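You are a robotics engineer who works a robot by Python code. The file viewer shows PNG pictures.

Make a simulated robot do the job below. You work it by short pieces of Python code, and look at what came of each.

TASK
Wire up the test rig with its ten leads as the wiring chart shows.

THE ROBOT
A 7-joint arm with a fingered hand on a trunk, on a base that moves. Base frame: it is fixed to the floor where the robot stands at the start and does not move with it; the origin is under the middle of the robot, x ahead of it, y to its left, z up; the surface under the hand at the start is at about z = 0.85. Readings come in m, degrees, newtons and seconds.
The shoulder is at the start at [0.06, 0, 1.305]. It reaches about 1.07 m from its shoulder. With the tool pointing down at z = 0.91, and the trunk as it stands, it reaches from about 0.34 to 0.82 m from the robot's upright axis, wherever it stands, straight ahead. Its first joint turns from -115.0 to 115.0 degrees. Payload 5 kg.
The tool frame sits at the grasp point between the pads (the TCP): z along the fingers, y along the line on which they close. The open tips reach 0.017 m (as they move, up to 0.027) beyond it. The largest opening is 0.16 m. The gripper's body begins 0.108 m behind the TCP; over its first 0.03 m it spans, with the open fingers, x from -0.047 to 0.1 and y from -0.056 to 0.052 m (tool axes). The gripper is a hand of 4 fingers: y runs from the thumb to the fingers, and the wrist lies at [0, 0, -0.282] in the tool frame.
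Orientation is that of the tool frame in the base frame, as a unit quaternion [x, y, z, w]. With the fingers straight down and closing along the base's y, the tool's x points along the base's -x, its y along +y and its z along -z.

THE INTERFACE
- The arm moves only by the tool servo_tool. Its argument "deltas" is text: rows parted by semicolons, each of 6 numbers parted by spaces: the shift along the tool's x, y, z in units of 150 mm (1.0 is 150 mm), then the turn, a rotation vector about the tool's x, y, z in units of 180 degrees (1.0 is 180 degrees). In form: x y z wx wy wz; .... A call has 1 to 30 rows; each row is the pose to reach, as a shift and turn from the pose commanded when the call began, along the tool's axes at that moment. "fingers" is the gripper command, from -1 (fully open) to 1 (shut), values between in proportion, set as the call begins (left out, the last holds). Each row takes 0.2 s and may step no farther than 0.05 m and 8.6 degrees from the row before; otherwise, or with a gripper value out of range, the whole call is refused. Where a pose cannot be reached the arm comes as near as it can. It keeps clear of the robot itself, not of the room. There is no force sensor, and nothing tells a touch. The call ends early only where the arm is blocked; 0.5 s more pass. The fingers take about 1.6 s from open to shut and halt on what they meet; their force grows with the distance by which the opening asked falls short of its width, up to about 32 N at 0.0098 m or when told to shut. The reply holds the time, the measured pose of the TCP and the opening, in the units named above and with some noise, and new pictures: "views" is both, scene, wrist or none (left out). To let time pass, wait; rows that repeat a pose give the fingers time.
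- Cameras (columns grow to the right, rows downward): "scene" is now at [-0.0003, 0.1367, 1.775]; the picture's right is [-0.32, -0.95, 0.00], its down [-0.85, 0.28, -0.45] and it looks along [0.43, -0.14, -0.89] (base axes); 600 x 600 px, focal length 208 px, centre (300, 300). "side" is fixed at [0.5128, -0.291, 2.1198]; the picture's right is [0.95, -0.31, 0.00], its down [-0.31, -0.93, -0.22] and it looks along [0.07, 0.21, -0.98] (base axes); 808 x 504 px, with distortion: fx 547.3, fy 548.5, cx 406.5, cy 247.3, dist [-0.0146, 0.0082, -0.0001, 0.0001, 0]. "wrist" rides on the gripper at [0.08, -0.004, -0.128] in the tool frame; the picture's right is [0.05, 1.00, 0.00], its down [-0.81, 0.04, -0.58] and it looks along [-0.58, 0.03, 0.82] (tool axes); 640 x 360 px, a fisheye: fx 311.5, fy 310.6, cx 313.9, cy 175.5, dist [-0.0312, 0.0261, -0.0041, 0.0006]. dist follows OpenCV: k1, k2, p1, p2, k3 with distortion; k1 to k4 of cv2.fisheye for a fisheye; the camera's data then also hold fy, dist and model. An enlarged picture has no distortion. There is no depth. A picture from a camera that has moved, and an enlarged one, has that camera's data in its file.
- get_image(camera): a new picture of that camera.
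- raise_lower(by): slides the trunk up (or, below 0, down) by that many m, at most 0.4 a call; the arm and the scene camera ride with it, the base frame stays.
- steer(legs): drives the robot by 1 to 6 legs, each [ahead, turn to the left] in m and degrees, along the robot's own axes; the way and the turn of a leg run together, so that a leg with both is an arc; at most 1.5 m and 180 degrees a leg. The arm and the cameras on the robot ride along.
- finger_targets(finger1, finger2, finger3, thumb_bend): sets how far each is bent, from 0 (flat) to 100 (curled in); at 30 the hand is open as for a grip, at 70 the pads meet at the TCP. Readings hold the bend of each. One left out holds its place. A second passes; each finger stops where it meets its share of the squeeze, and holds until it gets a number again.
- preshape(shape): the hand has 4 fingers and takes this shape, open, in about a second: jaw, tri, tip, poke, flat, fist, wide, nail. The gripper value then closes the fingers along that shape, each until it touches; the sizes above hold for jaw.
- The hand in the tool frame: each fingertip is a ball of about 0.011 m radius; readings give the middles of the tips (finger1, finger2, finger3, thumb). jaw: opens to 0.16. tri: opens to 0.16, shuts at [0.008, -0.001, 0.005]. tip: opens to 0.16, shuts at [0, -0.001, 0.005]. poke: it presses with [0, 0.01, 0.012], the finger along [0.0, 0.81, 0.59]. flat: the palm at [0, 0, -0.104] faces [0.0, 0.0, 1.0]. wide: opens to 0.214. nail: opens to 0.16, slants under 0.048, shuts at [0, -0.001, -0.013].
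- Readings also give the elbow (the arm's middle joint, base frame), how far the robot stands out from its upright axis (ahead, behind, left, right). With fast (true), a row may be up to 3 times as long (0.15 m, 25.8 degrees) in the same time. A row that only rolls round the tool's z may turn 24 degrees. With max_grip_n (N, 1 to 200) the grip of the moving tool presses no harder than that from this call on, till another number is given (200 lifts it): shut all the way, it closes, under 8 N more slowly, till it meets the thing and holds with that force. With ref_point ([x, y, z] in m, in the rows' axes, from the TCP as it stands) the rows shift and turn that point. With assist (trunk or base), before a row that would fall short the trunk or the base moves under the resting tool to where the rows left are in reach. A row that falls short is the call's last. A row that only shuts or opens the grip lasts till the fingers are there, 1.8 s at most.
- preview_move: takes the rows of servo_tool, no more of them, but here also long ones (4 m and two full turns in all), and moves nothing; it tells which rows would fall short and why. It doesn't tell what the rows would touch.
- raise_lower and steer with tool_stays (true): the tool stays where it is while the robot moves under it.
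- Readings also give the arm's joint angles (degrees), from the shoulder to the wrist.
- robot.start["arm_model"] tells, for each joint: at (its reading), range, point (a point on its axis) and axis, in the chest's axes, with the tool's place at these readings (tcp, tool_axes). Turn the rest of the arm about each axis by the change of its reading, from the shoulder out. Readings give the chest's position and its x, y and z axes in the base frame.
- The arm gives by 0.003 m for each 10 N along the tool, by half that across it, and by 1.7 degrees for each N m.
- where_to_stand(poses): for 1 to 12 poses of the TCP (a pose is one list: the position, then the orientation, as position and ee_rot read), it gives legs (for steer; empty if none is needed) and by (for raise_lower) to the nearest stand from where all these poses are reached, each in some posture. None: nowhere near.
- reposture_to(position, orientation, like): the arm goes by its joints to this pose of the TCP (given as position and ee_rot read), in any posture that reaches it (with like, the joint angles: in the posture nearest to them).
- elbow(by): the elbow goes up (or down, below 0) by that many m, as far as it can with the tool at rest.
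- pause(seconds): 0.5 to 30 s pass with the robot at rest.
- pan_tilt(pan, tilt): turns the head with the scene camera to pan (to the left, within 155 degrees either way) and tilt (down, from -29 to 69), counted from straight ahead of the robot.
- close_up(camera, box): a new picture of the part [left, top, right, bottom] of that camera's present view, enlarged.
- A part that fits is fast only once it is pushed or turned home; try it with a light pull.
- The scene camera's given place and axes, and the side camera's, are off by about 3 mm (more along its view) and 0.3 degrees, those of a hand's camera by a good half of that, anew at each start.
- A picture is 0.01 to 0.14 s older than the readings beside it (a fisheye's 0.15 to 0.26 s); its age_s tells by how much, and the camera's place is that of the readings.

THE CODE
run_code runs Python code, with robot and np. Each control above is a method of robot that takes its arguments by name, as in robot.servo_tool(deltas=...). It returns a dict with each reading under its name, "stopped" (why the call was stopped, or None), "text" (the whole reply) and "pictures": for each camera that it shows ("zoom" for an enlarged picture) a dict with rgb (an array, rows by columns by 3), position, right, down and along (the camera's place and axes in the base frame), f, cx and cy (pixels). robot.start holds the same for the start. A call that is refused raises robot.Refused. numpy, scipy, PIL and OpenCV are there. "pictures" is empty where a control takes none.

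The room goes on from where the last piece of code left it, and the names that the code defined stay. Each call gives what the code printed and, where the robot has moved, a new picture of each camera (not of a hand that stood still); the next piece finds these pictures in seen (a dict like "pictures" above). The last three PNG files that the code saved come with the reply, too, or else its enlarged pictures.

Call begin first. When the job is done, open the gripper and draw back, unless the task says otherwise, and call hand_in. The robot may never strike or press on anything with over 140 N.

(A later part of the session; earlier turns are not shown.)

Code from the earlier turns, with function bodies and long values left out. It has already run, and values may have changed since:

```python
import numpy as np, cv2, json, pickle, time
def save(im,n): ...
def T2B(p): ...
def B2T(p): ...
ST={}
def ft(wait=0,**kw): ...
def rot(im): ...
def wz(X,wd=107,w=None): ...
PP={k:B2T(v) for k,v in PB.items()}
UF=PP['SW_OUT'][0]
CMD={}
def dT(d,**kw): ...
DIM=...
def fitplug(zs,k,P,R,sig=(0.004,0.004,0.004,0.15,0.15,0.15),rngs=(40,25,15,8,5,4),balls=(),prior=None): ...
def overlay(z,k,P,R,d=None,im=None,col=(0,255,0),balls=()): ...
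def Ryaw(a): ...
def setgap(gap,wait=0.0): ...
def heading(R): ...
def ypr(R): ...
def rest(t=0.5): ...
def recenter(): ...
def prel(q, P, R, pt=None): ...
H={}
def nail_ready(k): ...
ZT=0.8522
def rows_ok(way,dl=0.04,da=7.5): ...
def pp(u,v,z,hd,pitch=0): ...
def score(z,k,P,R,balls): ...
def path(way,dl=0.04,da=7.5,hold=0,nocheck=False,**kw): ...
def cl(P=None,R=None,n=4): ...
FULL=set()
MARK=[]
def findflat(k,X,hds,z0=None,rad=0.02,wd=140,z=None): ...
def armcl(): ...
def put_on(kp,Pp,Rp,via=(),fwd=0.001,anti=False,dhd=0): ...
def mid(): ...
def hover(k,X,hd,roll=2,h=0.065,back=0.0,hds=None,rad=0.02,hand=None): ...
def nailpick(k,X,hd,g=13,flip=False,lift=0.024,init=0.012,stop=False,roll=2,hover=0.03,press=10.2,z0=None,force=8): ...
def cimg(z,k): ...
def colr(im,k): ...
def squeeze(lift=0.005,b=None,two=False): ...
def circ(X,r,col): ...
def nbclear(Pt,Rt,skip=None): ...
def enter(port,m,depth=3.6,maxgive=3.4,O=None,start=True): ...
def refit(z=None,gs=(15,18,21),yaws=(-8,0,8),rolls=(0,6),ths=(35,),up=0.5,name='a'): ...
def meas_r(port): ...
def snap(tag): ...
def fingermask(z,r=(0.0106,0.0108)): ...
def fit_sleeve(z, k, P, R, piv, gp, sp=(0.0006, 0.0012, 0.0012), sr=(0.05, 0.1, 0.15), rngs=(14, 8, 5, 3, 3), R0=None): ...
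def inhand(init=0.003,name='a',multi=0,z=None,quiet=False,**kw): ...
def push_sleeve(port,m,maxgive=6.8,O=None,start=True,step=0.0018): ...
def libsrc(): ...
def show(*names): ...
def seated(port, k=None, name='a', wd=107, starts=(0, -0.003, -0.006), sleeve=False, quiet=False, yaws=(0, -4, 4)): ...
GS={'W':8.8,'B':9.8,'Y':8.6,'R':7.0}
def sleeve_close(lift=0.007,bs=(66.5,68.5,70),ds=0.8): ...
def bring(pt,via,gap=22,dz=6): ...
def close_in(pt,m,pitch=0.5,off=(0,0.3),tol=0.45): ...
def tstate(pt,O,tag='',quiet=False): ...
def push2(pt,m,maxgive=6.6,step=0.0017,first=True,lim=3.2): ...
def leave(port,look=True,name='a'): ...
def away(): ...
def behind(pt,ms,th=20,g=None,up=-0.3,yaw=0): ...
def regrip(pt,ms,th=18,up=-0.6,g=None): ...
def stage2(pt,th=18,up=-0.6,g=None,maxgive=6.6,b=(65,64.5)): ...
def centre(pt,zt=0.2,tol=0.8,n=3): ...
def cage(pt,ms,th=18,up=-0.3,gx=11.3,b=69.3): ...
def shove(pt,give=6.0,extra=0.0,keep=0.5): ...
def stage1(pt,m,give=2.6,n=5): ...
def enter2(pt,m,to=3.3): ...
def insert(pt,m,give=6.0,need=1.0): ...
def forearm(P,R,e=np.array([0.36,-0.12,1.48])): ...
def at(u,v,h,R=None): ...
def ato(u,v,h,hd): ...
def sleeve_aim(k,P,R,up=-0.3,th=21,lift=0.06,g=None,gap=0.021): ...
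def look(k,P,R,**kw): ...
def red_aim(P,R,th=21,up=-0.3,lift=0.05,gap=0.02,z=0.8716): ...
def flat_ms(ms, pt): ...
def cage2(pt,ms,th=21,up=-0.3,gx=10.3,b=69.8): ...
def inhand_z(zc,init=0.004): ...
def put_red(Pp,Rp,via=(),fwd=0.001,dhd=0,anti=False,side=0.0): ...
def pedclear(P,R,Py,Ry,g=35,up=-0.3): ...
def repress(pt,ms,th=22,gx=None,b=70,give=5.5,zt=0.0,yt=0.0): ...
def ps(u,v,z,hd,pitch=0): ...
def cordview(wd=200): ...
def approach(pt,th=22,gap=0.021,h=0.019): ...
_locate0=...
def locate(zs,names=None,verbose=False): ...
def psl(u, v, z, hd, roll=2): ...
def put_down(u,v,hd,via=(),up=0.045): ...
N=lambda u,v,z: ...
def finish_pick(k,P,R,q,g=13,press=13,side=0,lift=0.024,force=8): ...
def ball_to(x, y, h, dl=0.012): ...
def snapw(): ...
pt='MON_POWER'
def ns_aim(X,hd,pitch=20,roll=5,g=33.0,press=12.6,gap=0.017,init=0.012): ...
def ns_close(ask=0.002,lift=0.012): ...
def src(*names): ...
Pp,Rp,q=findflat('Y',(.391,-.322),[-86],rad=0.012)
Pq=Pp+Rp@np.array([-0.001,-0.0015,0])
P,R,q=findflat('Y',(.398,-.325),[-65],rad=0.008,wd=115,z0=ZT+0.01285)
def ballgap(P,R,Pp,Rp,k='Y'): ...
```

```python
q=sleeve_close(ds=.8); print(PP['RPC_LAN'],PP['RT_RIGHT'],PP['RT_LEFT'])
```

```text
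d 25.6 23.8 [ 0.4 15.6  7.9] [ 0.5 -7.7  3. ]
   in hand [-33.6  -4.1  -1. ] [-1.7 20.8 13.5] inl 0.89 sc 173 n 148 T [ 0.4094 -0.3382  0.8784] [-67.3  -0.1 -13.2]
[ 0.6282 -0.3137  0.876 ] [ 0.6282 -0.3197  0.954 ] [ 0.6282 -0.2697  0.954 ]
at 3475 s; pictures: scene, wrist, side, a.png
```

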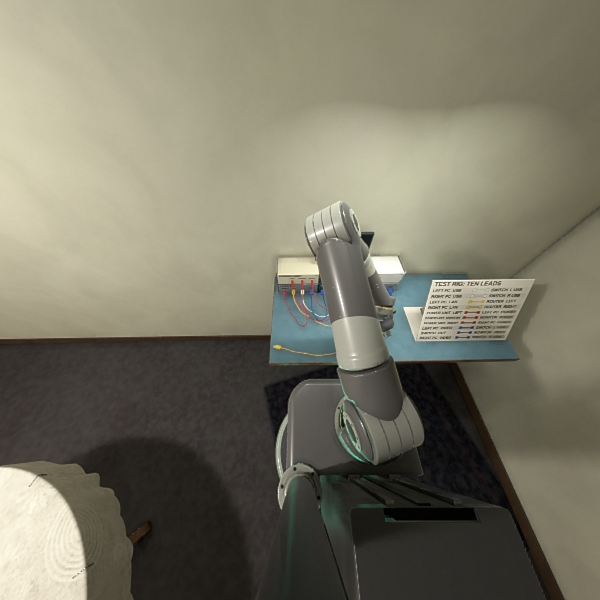

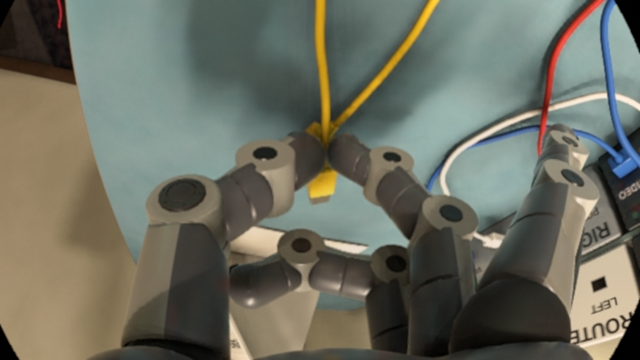

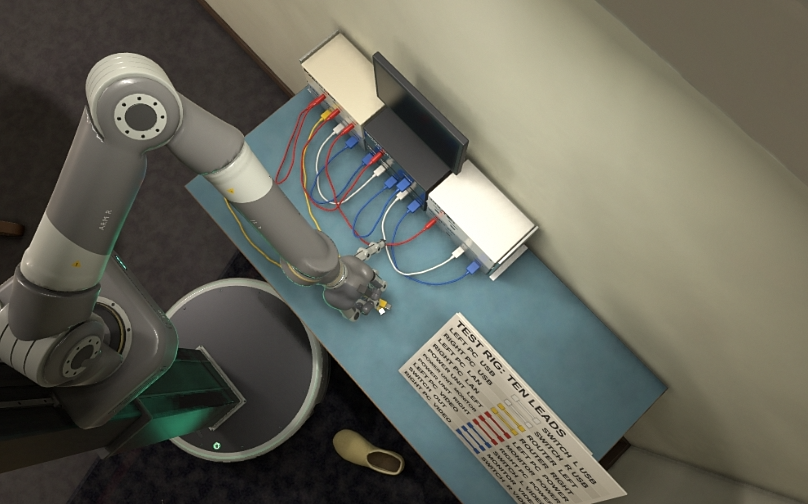

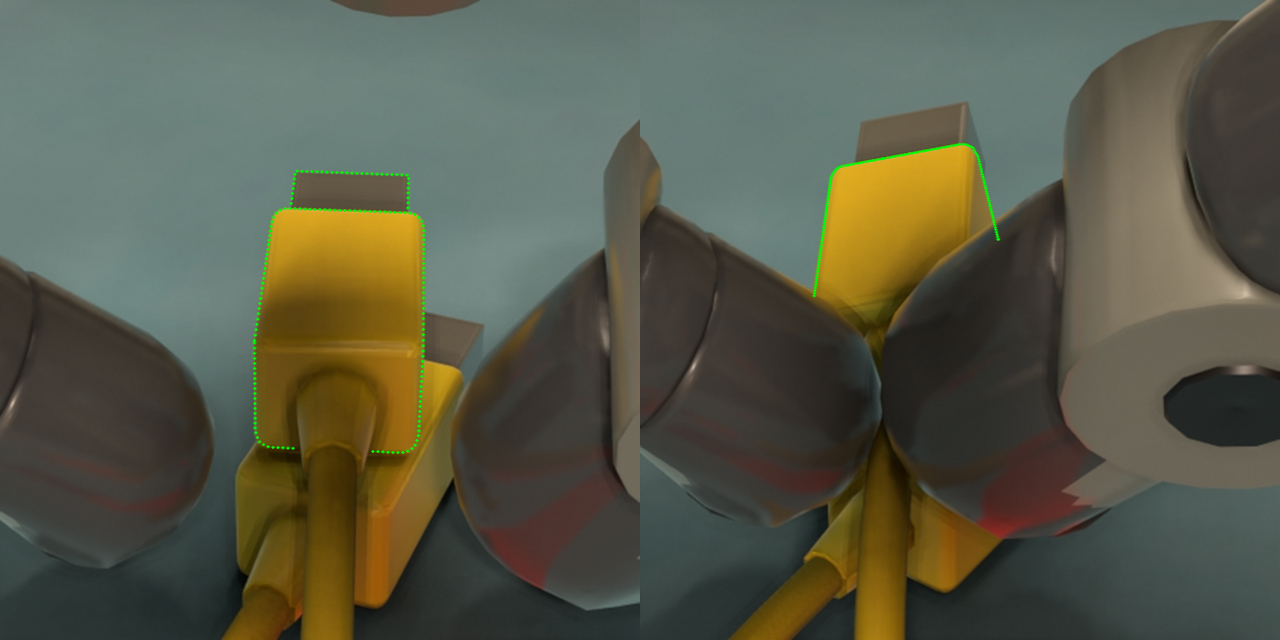

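```python
print(ST['bend']); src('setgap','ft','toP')
dT([-0.004,-0.001,-0.0055],hold=1,dl=0.003); rest(); q=inhand(multi=1); im0=q['im']
ft(0.5,finger2=67,thumb_bend=67); setgap(0.021,0.5); rest(); H['sleeve']=0
P,R,q=look('Y',H['P'],Ryaw(heading(H['R'])),init=0.005); print(prel(q,P,R)); save(np.hstack([im0,q['im']]),'a')
```

```text
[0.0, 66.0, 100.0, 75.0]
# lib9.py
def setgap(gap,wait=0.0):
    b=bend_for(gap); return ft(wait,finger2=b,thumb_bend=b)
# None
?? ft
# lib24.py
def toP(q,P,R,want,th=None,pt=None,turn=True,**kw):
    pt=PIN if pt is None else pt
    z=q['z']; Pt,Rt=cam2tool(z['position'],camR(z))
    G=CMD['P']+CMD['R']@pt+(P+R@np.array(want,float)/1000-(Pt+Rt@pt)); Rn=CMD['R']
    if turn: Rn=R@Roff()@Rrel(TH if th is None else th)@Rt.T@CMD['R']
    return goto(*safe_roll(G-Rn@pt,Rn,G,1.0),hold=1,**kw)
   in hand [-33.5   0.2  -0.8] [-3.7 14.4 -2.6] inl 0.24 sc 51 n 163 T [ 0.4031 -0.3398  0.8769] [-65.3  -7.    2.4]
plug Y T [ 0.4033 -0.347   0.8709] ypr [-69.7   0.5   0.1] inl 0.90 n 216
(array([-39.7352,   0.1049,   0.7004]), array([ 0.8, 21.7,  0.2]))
at 3481 s; pictures: scene, wrist, side, a.png
```

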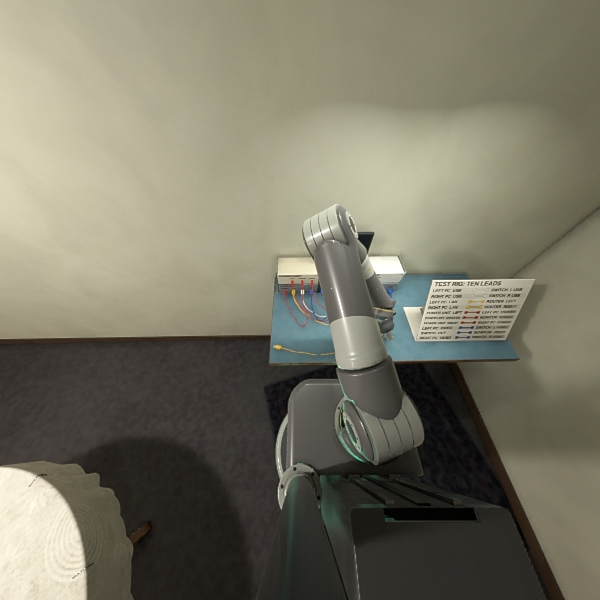

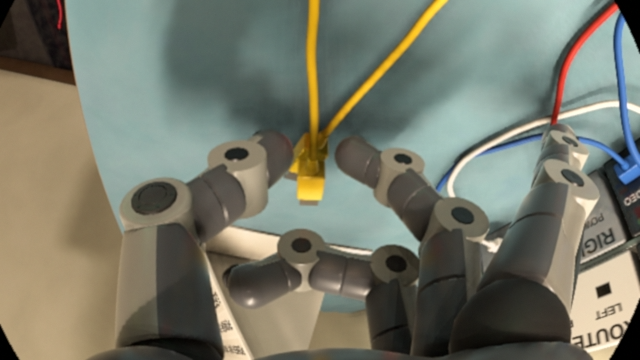

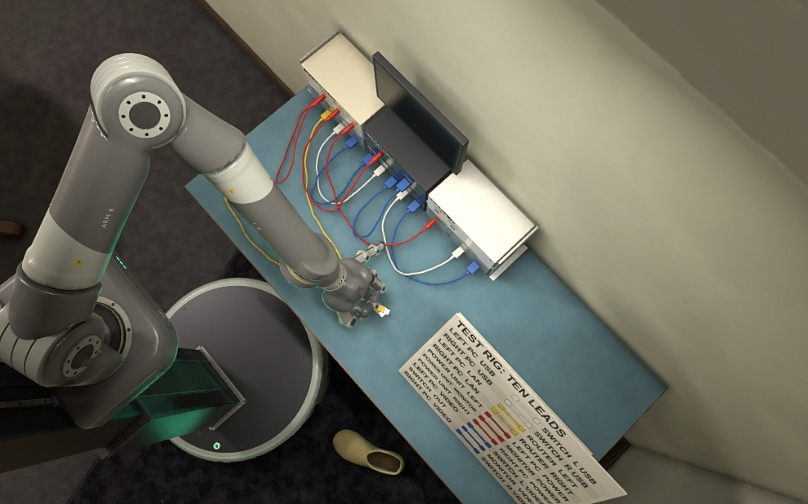

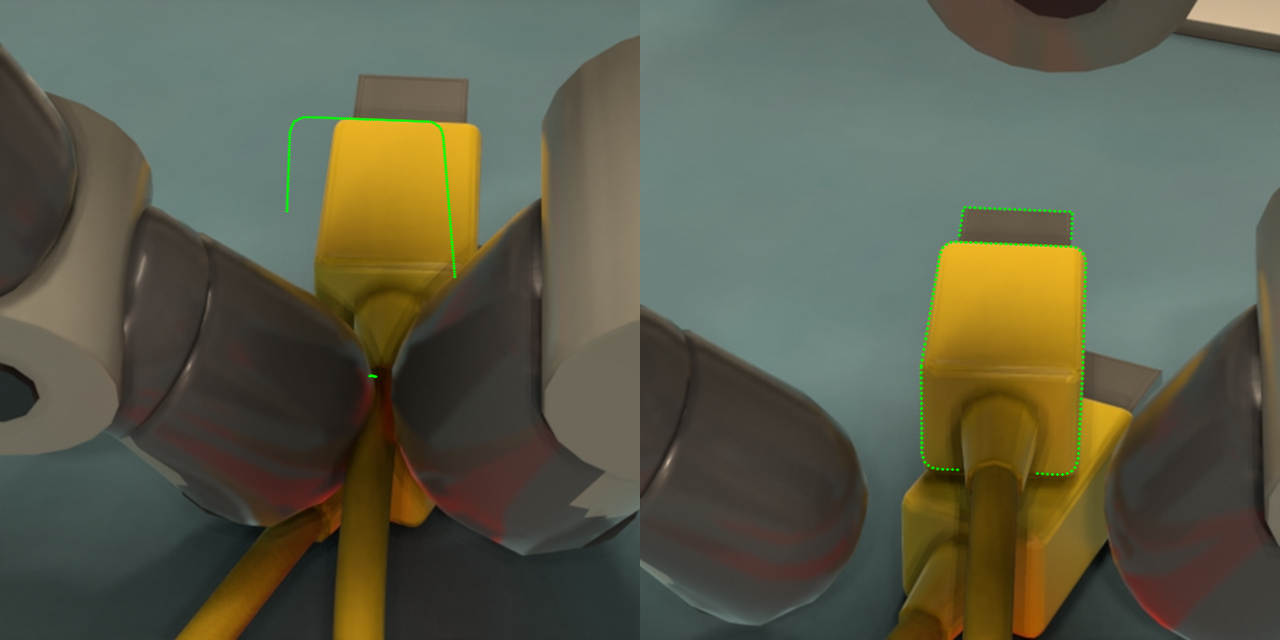

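```python
z=q['z']; best=None
for hd in (-90,-97,-104):
  for du in (-0.004,0,0.004):
    for dv in (-0.012,-0.008,-0.004):
        P0=T2B([.3974+du,-.3359+dv,ZT+.0064]); P1,R1,q1=fitplug([z],'Y',P0,Ryaw(hd),sig=(0.004,0.004,0.0005,0.02,0.02,0.2),rngs=(14,8,4)); sc=score(z,'Y',P1,R1,())
        if best is None or sc>best[0]: best=(sc,P1,R1,q1)
sc,Pp,Rp,q1=best; print(sc,B2T(Pp),ypr(Rp),q1['inl']); save(rot(overlay(z,'Y',Pp,Rp)),'a'); print(ballgap(P,R,Pp,Rp))
```

```text
87.62872272527419 [ 0.394  -0.3406  0.8588] [-91.4674   0.7143  -0.4255] 0.4743083003952569
[(np.float64(-1.8), np.float64(1.5)), (np.float64(3.6), np.float64(6.5)), (np.float64(-0.8), np.float64(5.9)), (np.float64(5.1), np.float64(12.1))]
at 3481 s; pictures: a.png
```

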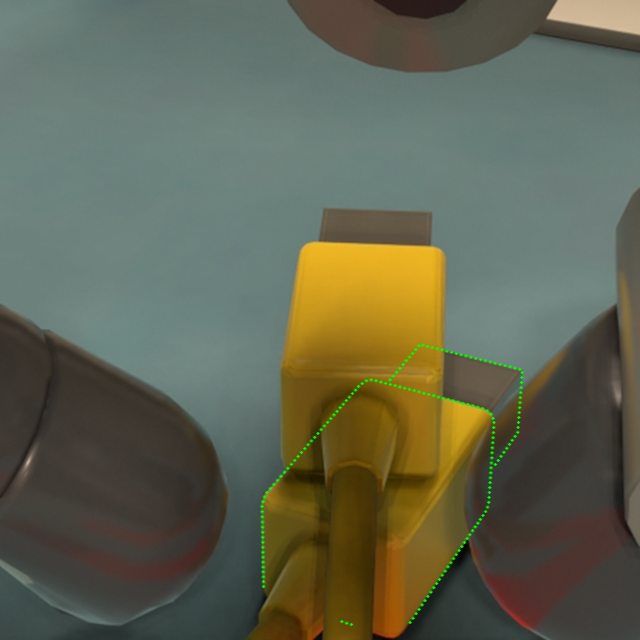

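```python
for fw in (0,-3,-5):
  for lat in (-1.5,0,1.5):
    Rs=Ryaw(-72); C=Pp+Rp@np.array([-12,0,12.85])/1000+Rs@np.array([fw,lat,0])/1000; Ps=C+Rs[:,0]*.012
    g_=ballgap(Ps,Rs,Pp,Rp); print(fw,lat,[float(x) for x in (g_[0]+g_[2])])
dT([0,0,0.05],dl=0.015); nail_ready('Y')
ok=nailpick('Y',B2T(P),heading(R),g=12,press=14.3,z0=ZT+0.01285,hover=0.02,init=0.006,lift=0.016); print(ok)
```

```text
0 -1.5 [2.6, -0.8, 4.9, 10.4]
0 0 [3.0, -0.2, 3.8, 9.2]
0 1.5 [3.5, 0.4, 2.8, 8.0]
-3 -1.5 [5.1, -1.1, 6.6, 11.3]
-3 0 [5.5, -0.7, 5.6, 10.0]
-3 1.5 [6.0, -0.1, 4.7, 8.8]
-5 -1.5 [6.8, -1.3, 7.9, 11.8]
-5 0 [7.2, -0.9, 6.9, 10.6]
-5 1.5 [7.7, -0.4, 6.1, 9.4]
found Y [ 0.4009 -0.3465  0.8719] [-69.8   1.3   0.1] inl 0.91
[-12.8   0.5   8.1] h 14.6 inl 0.90
   in hand [-12.9   1.8 -10.4] [-2.2  0.3  2.3] inl 0.74 sc 139 T [ 0.4016 -0.3461  0.887 ] [-67.6   0.4   0.1]
gap 32.7 [12.0, 73.0, 13.0, 58.0]
True
at 3501 s; pictures: scene, wrist, side, a.png
```

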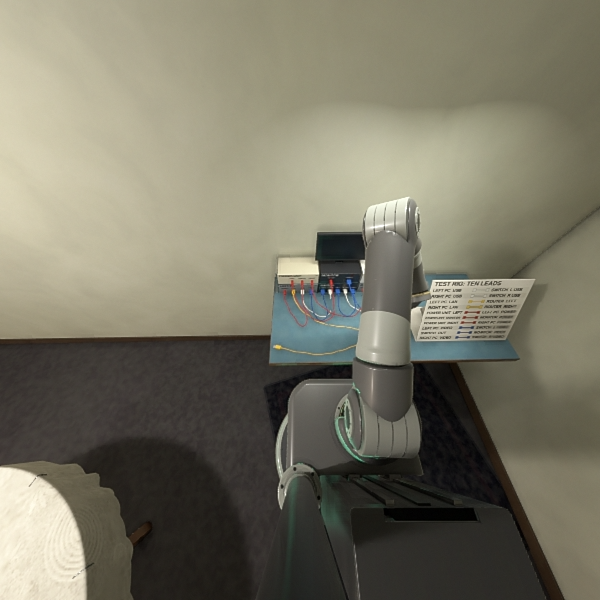

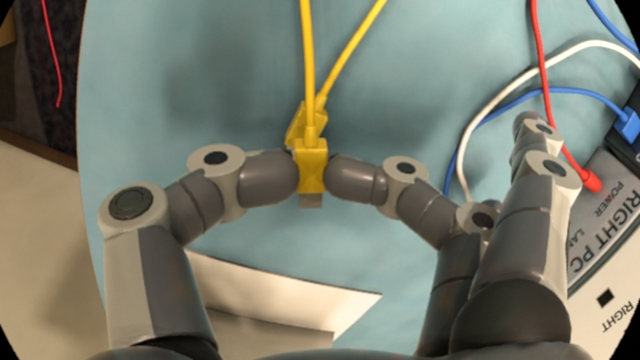

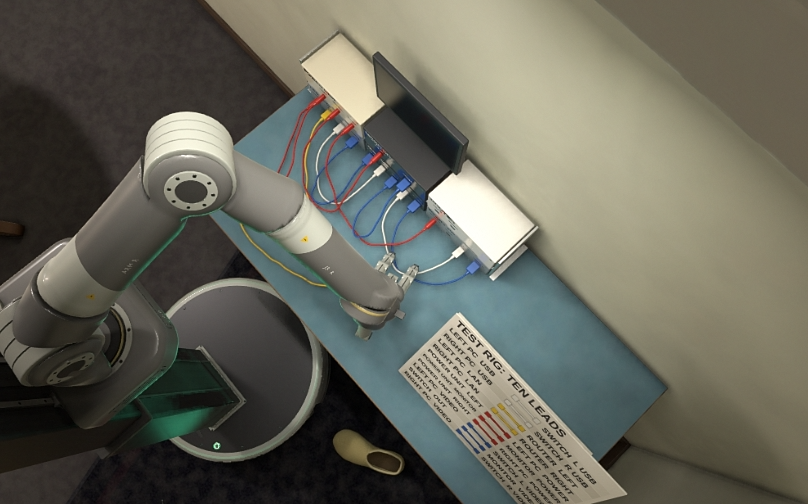

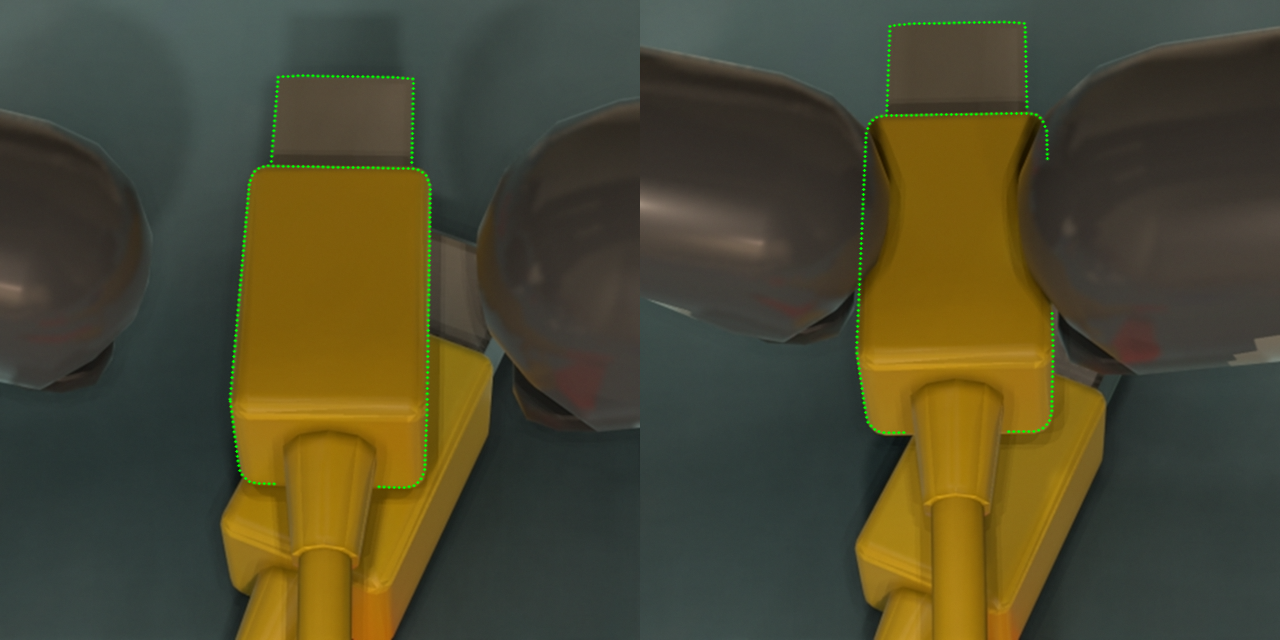

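```python
z=wz(Pp-Rp[:,0]*0.012,115); best=None
for hd in (-90,-95):
  for du in (-0.002,0,0.002):
    for dv in (-0.002,0,0.002):
        P1,R1,q1=fitplug([z],'Y',Pp+T2B([du,dv,0]),Ryaw(hd),sig=(0.003,0.003,0.0005,0.02,0.02,0.2),rngs=(14,8,4)); sc=score(z,'Y',P1,R1,())
        if best is None or sc>best[0]: best=(sc,P1,R1,q1)
sc,Pp,Rp,q1=best; print(sc,B2T(Pp),ypr(Rp),q1['inl']); save(rot(overlay(z,'Y',Pp,Rp)),'b')
Rp=Ryaw(heading(Rp)); Pq=Pp+Ryaw(-74)@np.array([0,0.0012,0])
path([psl(.375,-.272,ZT+.038,-74)],dl=0.012,da=4)
P,R=put_on('Y',Pq,Rp,via=[],fwd=-0.003,dhd=-74-heading(Rp)); print(ballgap(P,R,Pp,Rp))
```

```text
130.81713507643326 [ 0.3925 -0.3415  0.8589] [-92.3811   0.2006  -0.8924] 0.5684931506849316
   in hand [-13.1   1.9 -10.1] [-2.   0.1  2.7] inl 0.74 sc 137 T [ 0.4    -0.3386  0.8754] [-74.   -0.1   0.1]
   in hand [-13.2   1.9 -10. ] [-1.9  0.   2.7] inl 0.77 sc 141 T [ 0.3977 -0.3378  0.8728] [-74.   -0.2   0.3]
plug Y T [ 0.3981 -0.3384  0.8717] ypr [-73.8  -0.2  -0.2] inl 0.84 n 246
moved [ 0.8  0.3 -0.8] 0.2
[(np.float64(5.5), np.float64(0.8)), (np.float64(9.4), np.float64(5.4)), (np.float64(3.5), np.float64(7.7)), (np.float64(8.5), np.float64(13.7))]
at 3512 s; pictures: scene, wrist, side, b.png, a.png
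```

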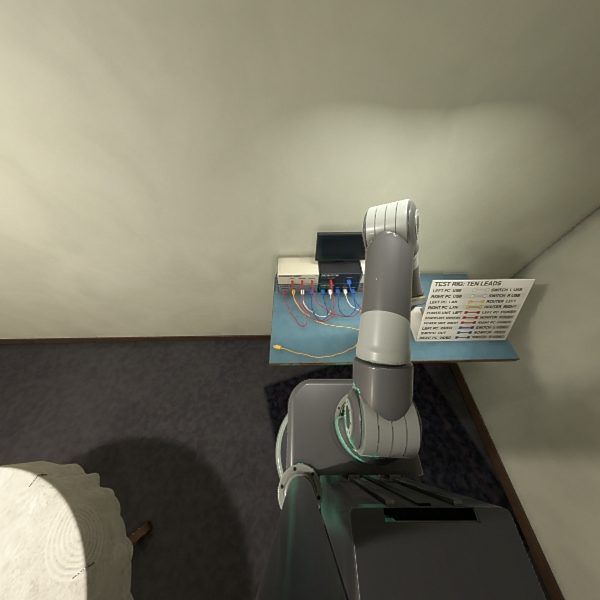

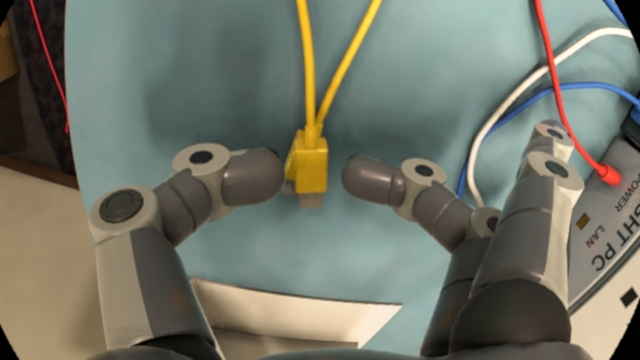

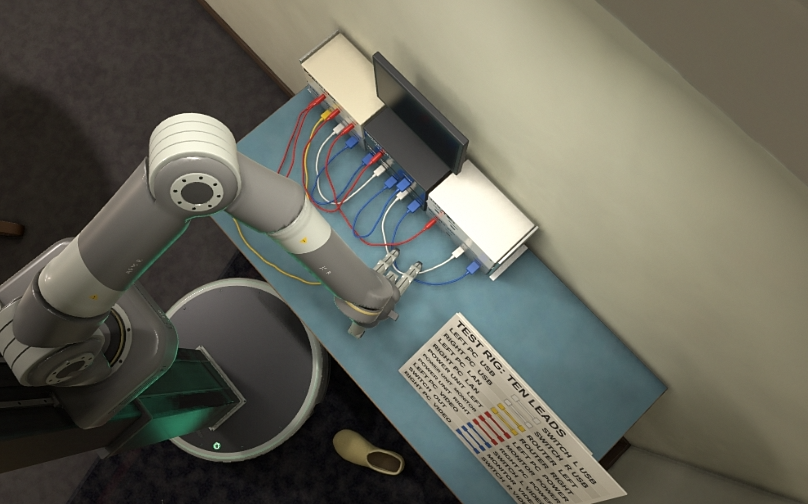

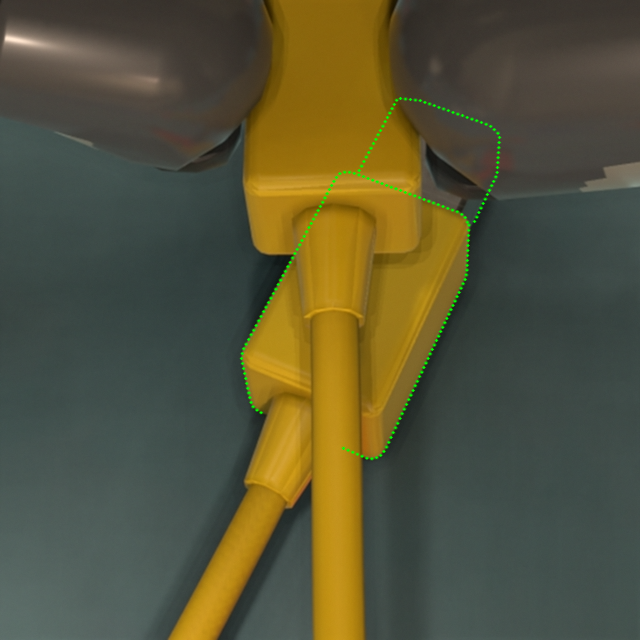

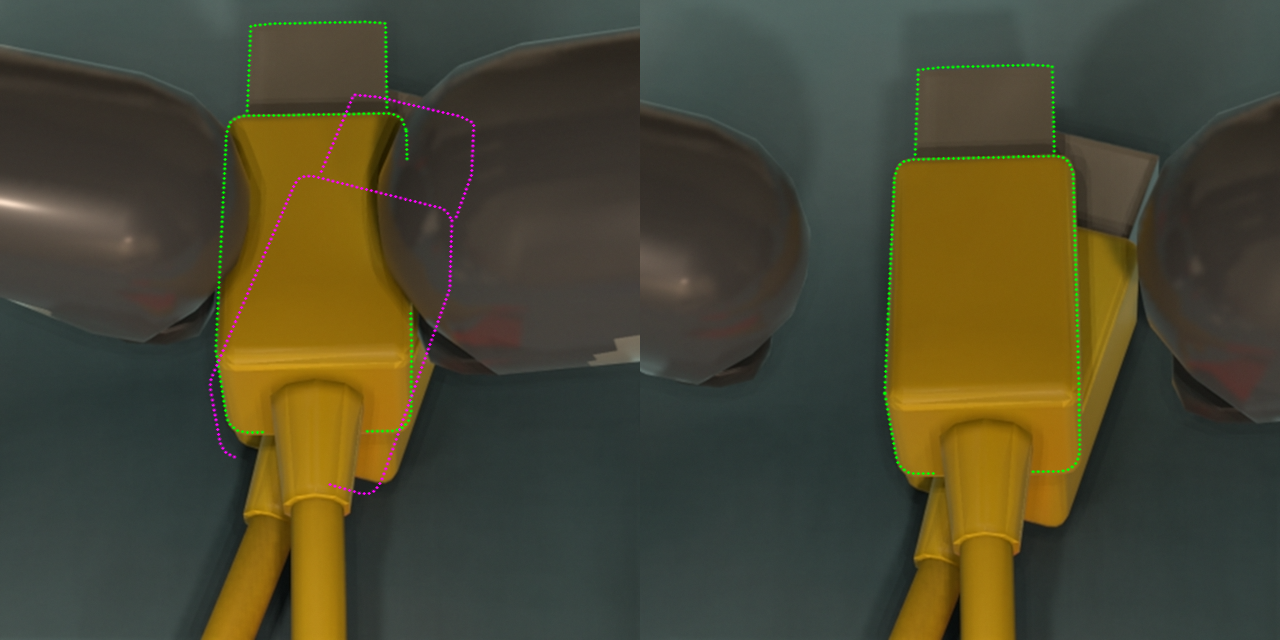

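```python
sleeve_aim('Y',P,R,up=-0.1); q=sleeve_close(ds=.8); print(ST['bend'])
```

```text
hand [1.0, 65.0, 100.0, 65.0] (array([-0.0001,  0.0207,  0.0071]), array([ 0.    , -0.0233,  0.0042]))
plug Y T [ 0.3982 -0.3383  0.8705] ypr [-74.   -1.9  -0.4] inl 0.85 n 222
plug Y T [ 0.3984 -0.3381  0.8715] ypr [-73.7  -0.7  -0.2] inl 0.73 n 179
plug Y T [ 0.3988 -0.3387  0.8724] ypr [-73.7  -0.7  -0. ] inl 0.75 n 181
(array([-31.4883,   1.192 ,   0.6774]), array([-0.1, 21. , -0.1])) [(5.4, 'f2', 'table'), (7.1, 'th', 'table'), (14.1, 'f1', 'table')]
plug Y T [ 0.3986 -0.338   0.8729] ypr [-73.8  -0.8  -0.2] inl 0.74 n 178
(array([-32.7796,   0.5184,  -0.4691]), array([-0.2, 20.8,  0.1])) [-0.0876 -0.1781  1.3549]
d 25.5 25.5 [ 0.1 12.1  6.6] [  0.3 -13.2   3.5]
   in hand [-33.5  -1.1  -1.3] [ 0.  18.7  1.2] inl 0.86 sc 214 n 189 T [ 0.3987 -0.3375  0.8815] [-73.8  -3.   -1.4]
[1.0, 70.0, 100.0, 69.0]
at 3532 s; pictures: scene, wrist, side, a.png
```

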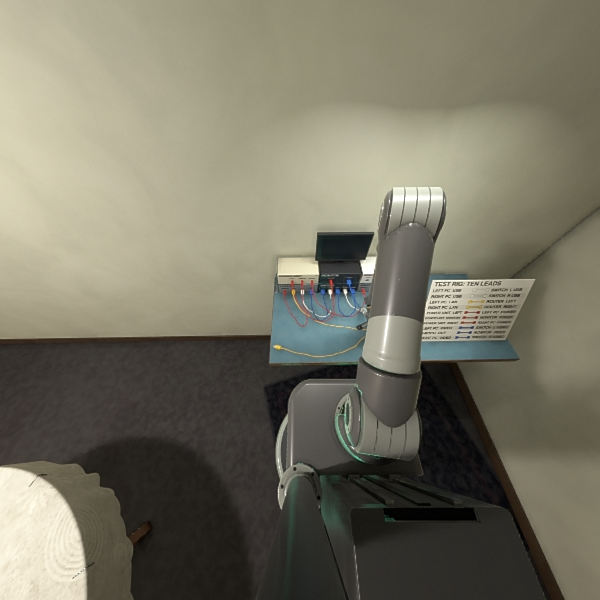

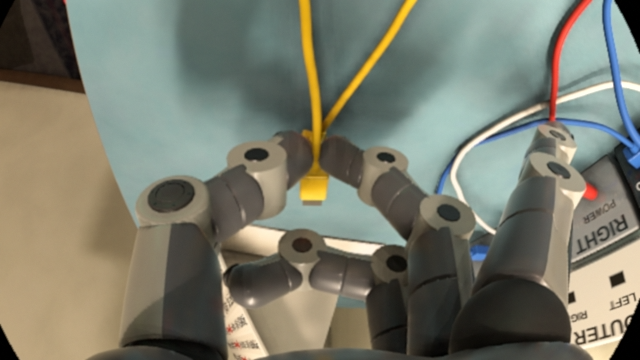

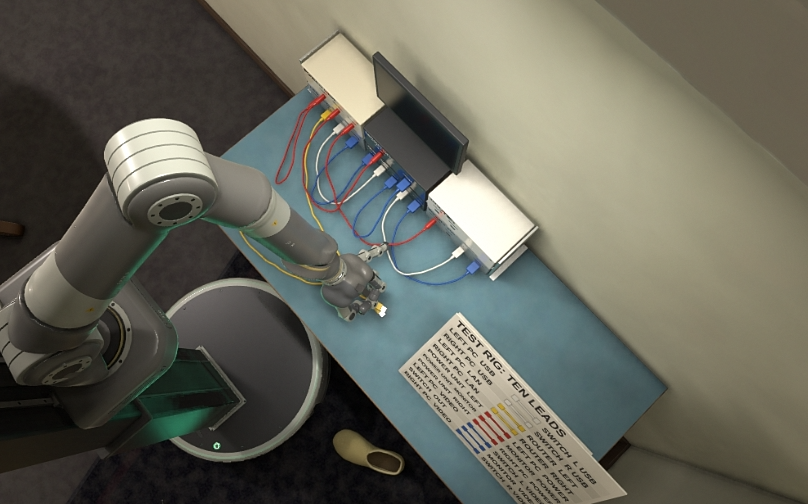

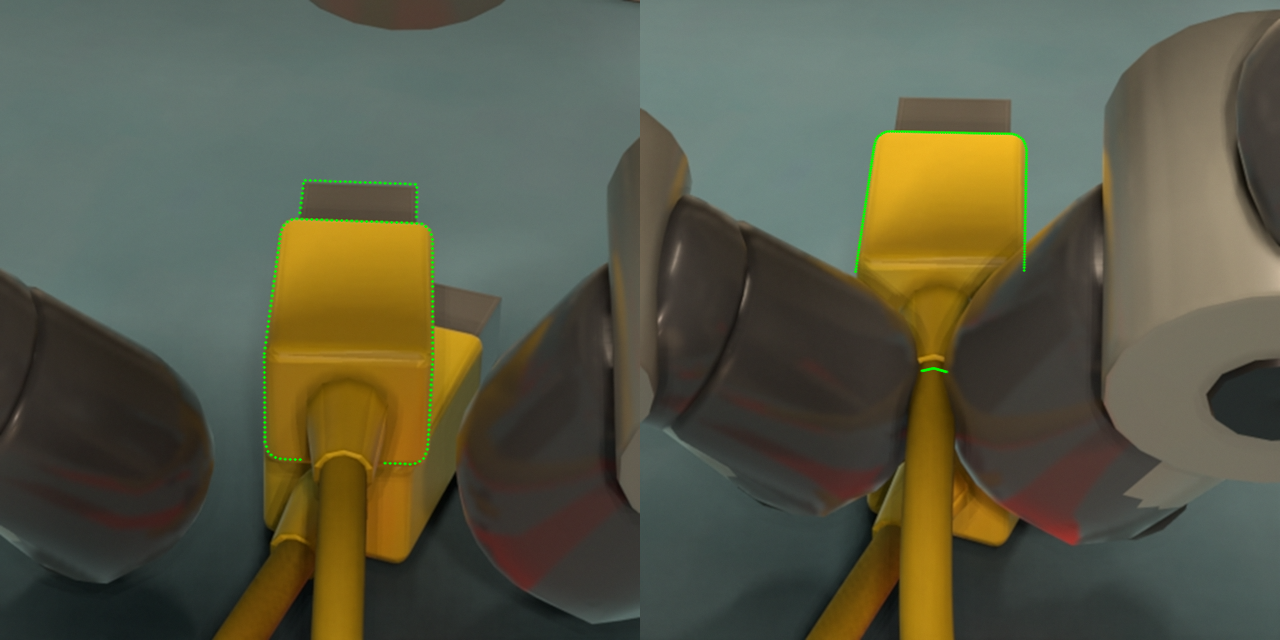

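```python
a=pp(.41,-.345,.92,-65); print(B2T(a[0]),B2T(CMD['P']),armcl())
via=[pp(.403,-.338,.91,-72),pp(.44,-.355,.925,-55),pp(.50,-.362,.935,-30)]
print(rows_ok(via,dl=0.025,da=6)); path(via,dl=0.02,da=5); rest(); recenter(); print(armcl(),cl(n=3)); q=inhand(multi=1)
```

```text
[ 0.395  -0.3132  0.9234] [ 0.3872 -0.3036  0.8802] ('elbow', [0.29, -0.13, 1.52], 'chart', 236, 'mon', 268)
True
('elbow', [0.24, -0.2, 1.55], 'chart', 154, 'mon', 243) [(59.9, 'th', 'chart'), (70.5, 'f2', 'table'), (71.8, 'th', 'table')]
   in hand [-33.5  -1.   -2.1] [ 0.2 20.6  1. ] inl 0.95 sc 225 n 188 T [ 0.5018 -0.3635  0.9366] [-30.4   2.    0.1]
at 3536 s; pictures: scene, wrist, side, a.png
```

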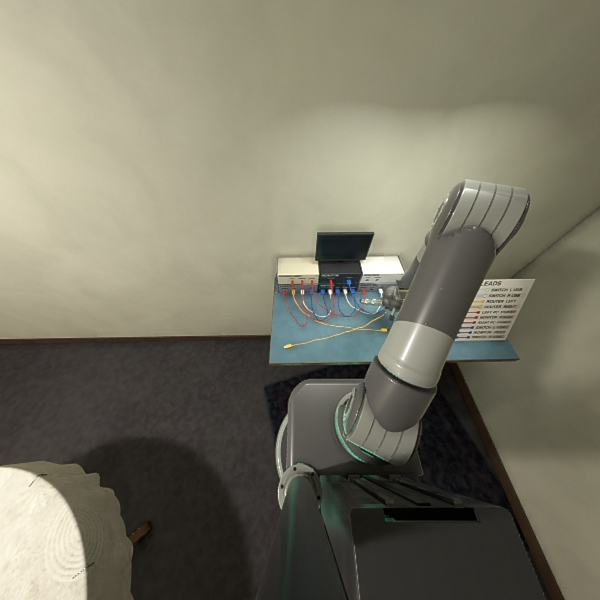

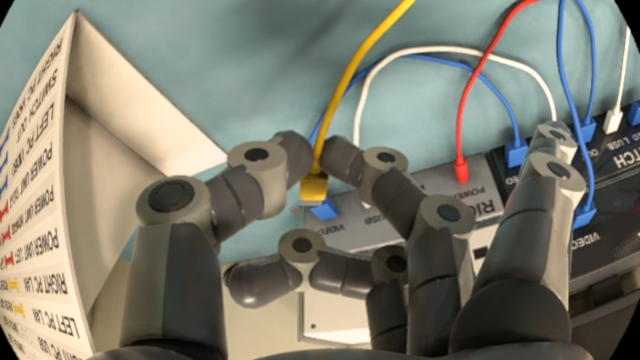

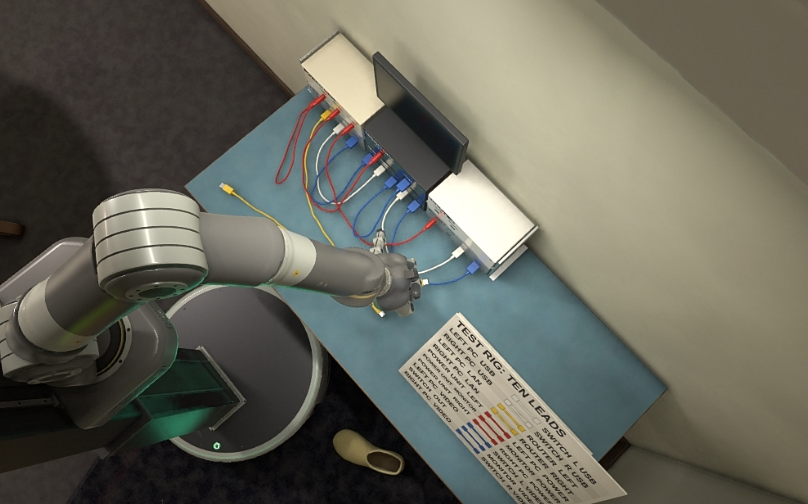

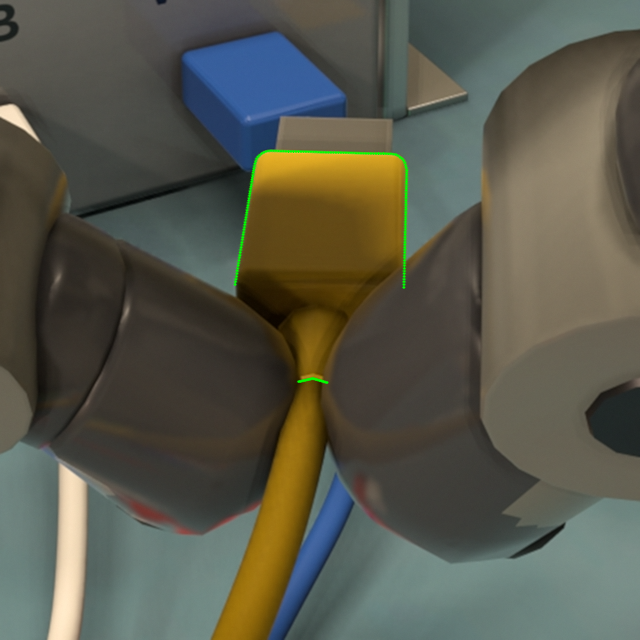

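```python
pt='RPC_LAN'; m=bring(pt,[pp(.565,-.355,.935,-12),pp(.58,-.325,.92,0)]); print(cl(n=4))
```

```text
('elbow', [0.27, -0.25, 1.48], 'chart', 99, 'mon', 179)
   (few rig marks: 1)
Traceback (most recent call last):
  File "code374", line 1, in <module>
    pt='RPC_LAN'; m=bring(pt,[pp(.565,-.355,.935,-12),pp(.58,-.325,.92,0)]); print(cl(n=4))
                    ~~~~~^^^^^^^^^^^^^^^^^^^^^^^^^^^^^^^^^^^^^^^^^^^^^^^^^^
RuntimeError: too few sockets seen
at 3538 s; pictures: scene, wrist, side, 7016_zoom.png, 7017_zoom.png, 7018_zoom.png
```

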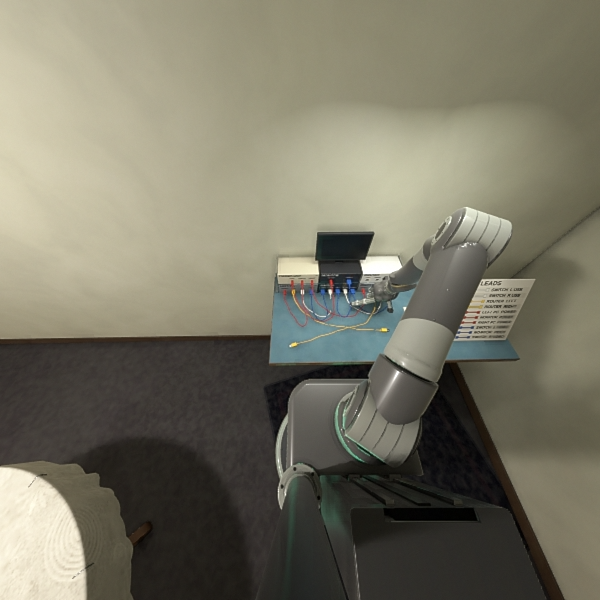

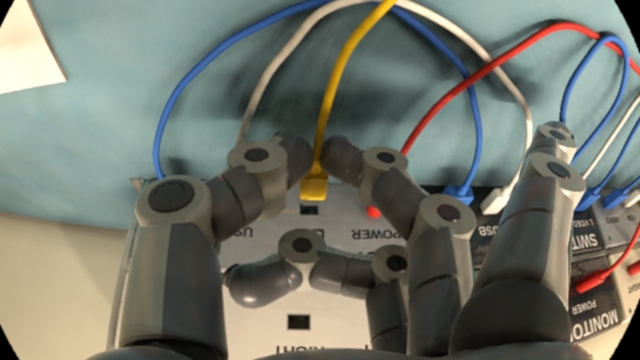

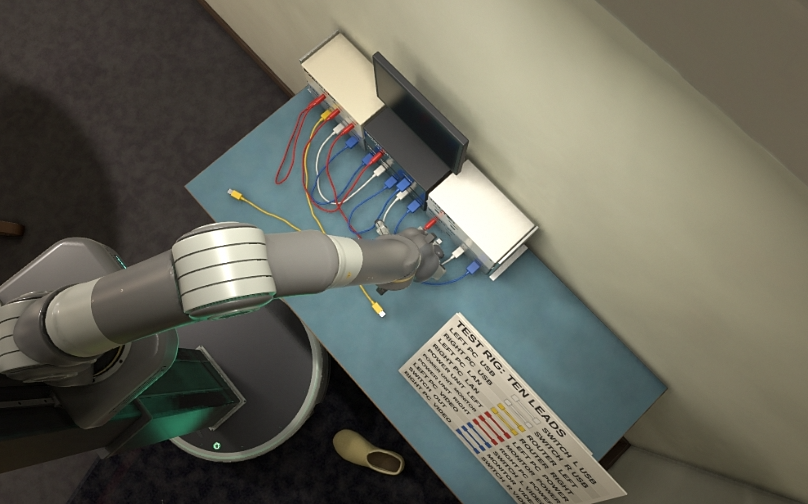

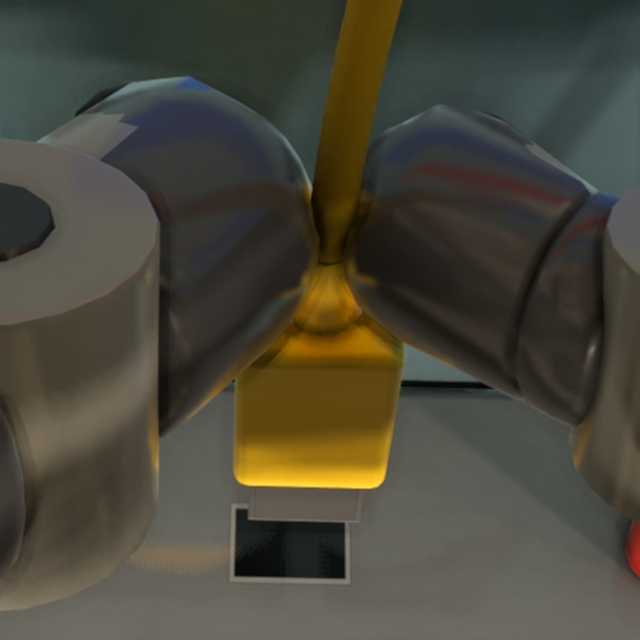

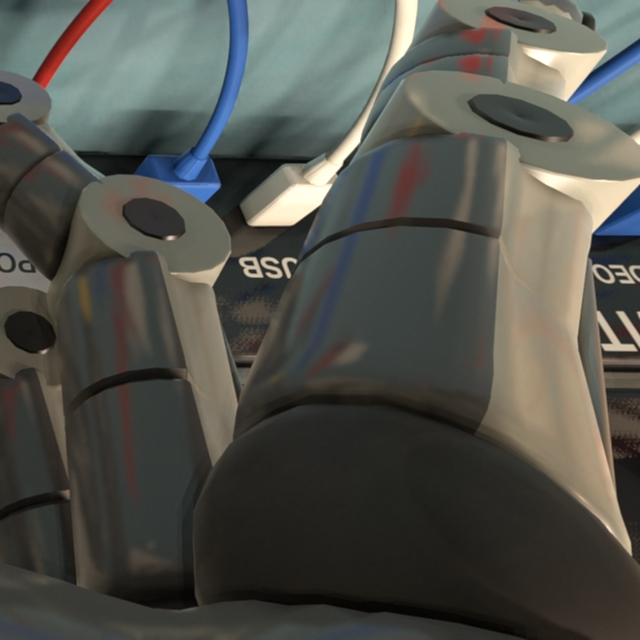

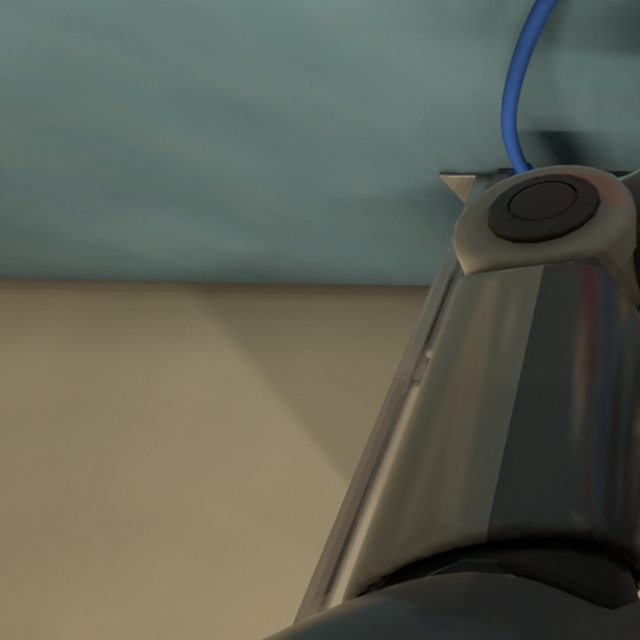

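```python
MT=np.array([m_[0] for m_ in MARK]); print(len(MT)); print((MT[MT[:,1]<-0.17][:,1:]*1000).round().astype(int).tolist()); print(FULL)
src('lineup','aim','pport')
zs=[wz(T2B([UF,-.3137,.876]),115),wz(T2B([UF,-.27,.895]),130),wz(T2B([UF,-.36,.895]),130),wz(T2B([UF,-.32,.95]),130)]
for z in zs:
    r=_locate0([z],verbose=True); print(None if r is None else (r[2],r[3]))
r=_locate0(zs,verbose=True); print(r[2],r[3],B2T(r[0]-np.array(zs[0]['position']))*1000)
save(np.hstack([rot(z['rgb']) for z in zs[1:]]),'a')
```

```text
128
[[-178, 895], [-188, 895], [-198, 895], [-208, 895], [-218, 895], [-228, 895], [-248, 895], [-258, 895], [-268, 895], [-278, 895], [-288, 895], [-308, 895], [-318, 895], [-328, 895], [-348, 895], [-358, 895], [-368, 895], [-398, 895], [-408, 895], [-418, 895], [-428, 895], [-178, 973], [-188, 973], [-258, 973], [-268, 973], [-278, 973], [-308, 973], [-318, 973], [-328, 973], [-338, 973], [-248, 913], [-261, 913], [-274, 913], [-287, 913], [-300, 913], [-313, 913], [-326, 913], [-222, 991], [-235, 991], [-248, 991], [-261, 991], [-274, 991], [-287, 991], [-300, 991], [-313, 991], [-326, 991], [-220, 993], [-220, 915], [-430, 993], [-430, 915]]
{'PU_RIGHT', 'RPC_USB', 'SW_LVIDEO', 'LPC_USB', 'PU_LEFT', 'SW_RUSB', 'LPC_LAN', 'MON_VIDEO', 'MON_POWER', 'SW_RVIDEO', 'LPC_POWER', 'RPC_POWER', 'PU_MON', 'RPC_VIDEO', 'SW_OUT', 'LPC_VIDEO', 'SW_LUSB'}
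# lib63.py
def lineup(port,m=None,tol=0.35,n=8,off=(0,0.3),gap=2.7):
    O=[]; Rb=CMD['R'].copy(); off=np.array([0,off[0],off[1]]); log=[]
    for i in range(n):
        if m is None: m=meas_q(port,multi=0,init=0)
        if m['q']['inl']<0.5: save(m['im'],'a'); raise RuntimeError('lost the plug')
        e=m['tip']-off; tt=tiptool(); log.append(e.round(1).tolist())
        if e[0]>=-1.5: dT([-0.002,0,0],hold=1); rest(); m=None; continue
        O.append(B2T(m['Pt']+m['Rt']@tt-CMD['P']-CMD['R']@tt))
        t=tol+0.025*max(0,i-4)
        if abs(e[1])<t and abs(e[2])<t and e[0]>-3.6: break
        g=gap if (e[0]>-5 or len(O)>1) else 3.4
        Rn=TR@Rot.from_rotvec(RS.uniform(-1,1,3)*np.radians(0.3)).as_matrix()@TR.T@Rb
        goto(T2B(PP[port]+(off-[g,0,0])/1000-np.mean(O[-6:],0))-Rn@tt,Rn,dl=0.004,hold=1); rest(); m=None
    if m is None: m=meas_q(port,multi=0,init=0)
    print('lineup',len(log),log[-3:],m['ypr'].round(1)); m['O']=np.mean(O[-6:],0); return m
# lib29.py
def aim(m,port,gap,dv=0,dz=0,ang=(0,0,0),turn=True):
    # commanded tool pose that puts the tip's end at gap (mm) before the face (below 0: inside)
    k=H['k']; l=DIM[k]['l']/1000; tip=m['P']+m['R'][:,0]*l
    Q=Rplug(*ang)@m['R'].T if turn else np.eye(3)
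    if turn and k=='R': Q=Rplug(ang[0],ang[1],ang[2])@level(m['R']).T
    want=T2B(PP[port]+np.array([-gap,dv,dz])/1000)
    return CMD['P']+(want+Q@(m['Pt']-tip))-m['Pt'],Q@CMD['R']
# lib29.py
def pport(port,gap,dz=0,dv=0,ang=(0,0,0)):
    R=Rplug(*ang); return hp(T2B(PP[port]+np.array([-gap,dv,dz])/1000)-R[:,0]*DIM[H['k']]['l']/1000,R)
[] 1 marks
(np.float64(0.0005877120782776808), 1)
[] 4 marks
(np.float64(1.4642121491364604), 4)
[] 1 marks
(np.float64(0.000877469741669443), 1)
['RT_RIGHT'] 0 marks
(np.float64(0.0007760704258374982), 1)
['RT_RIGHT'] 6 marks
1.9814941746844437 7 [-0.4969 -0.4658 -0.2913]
at 3538 s; pictures: a.png
```

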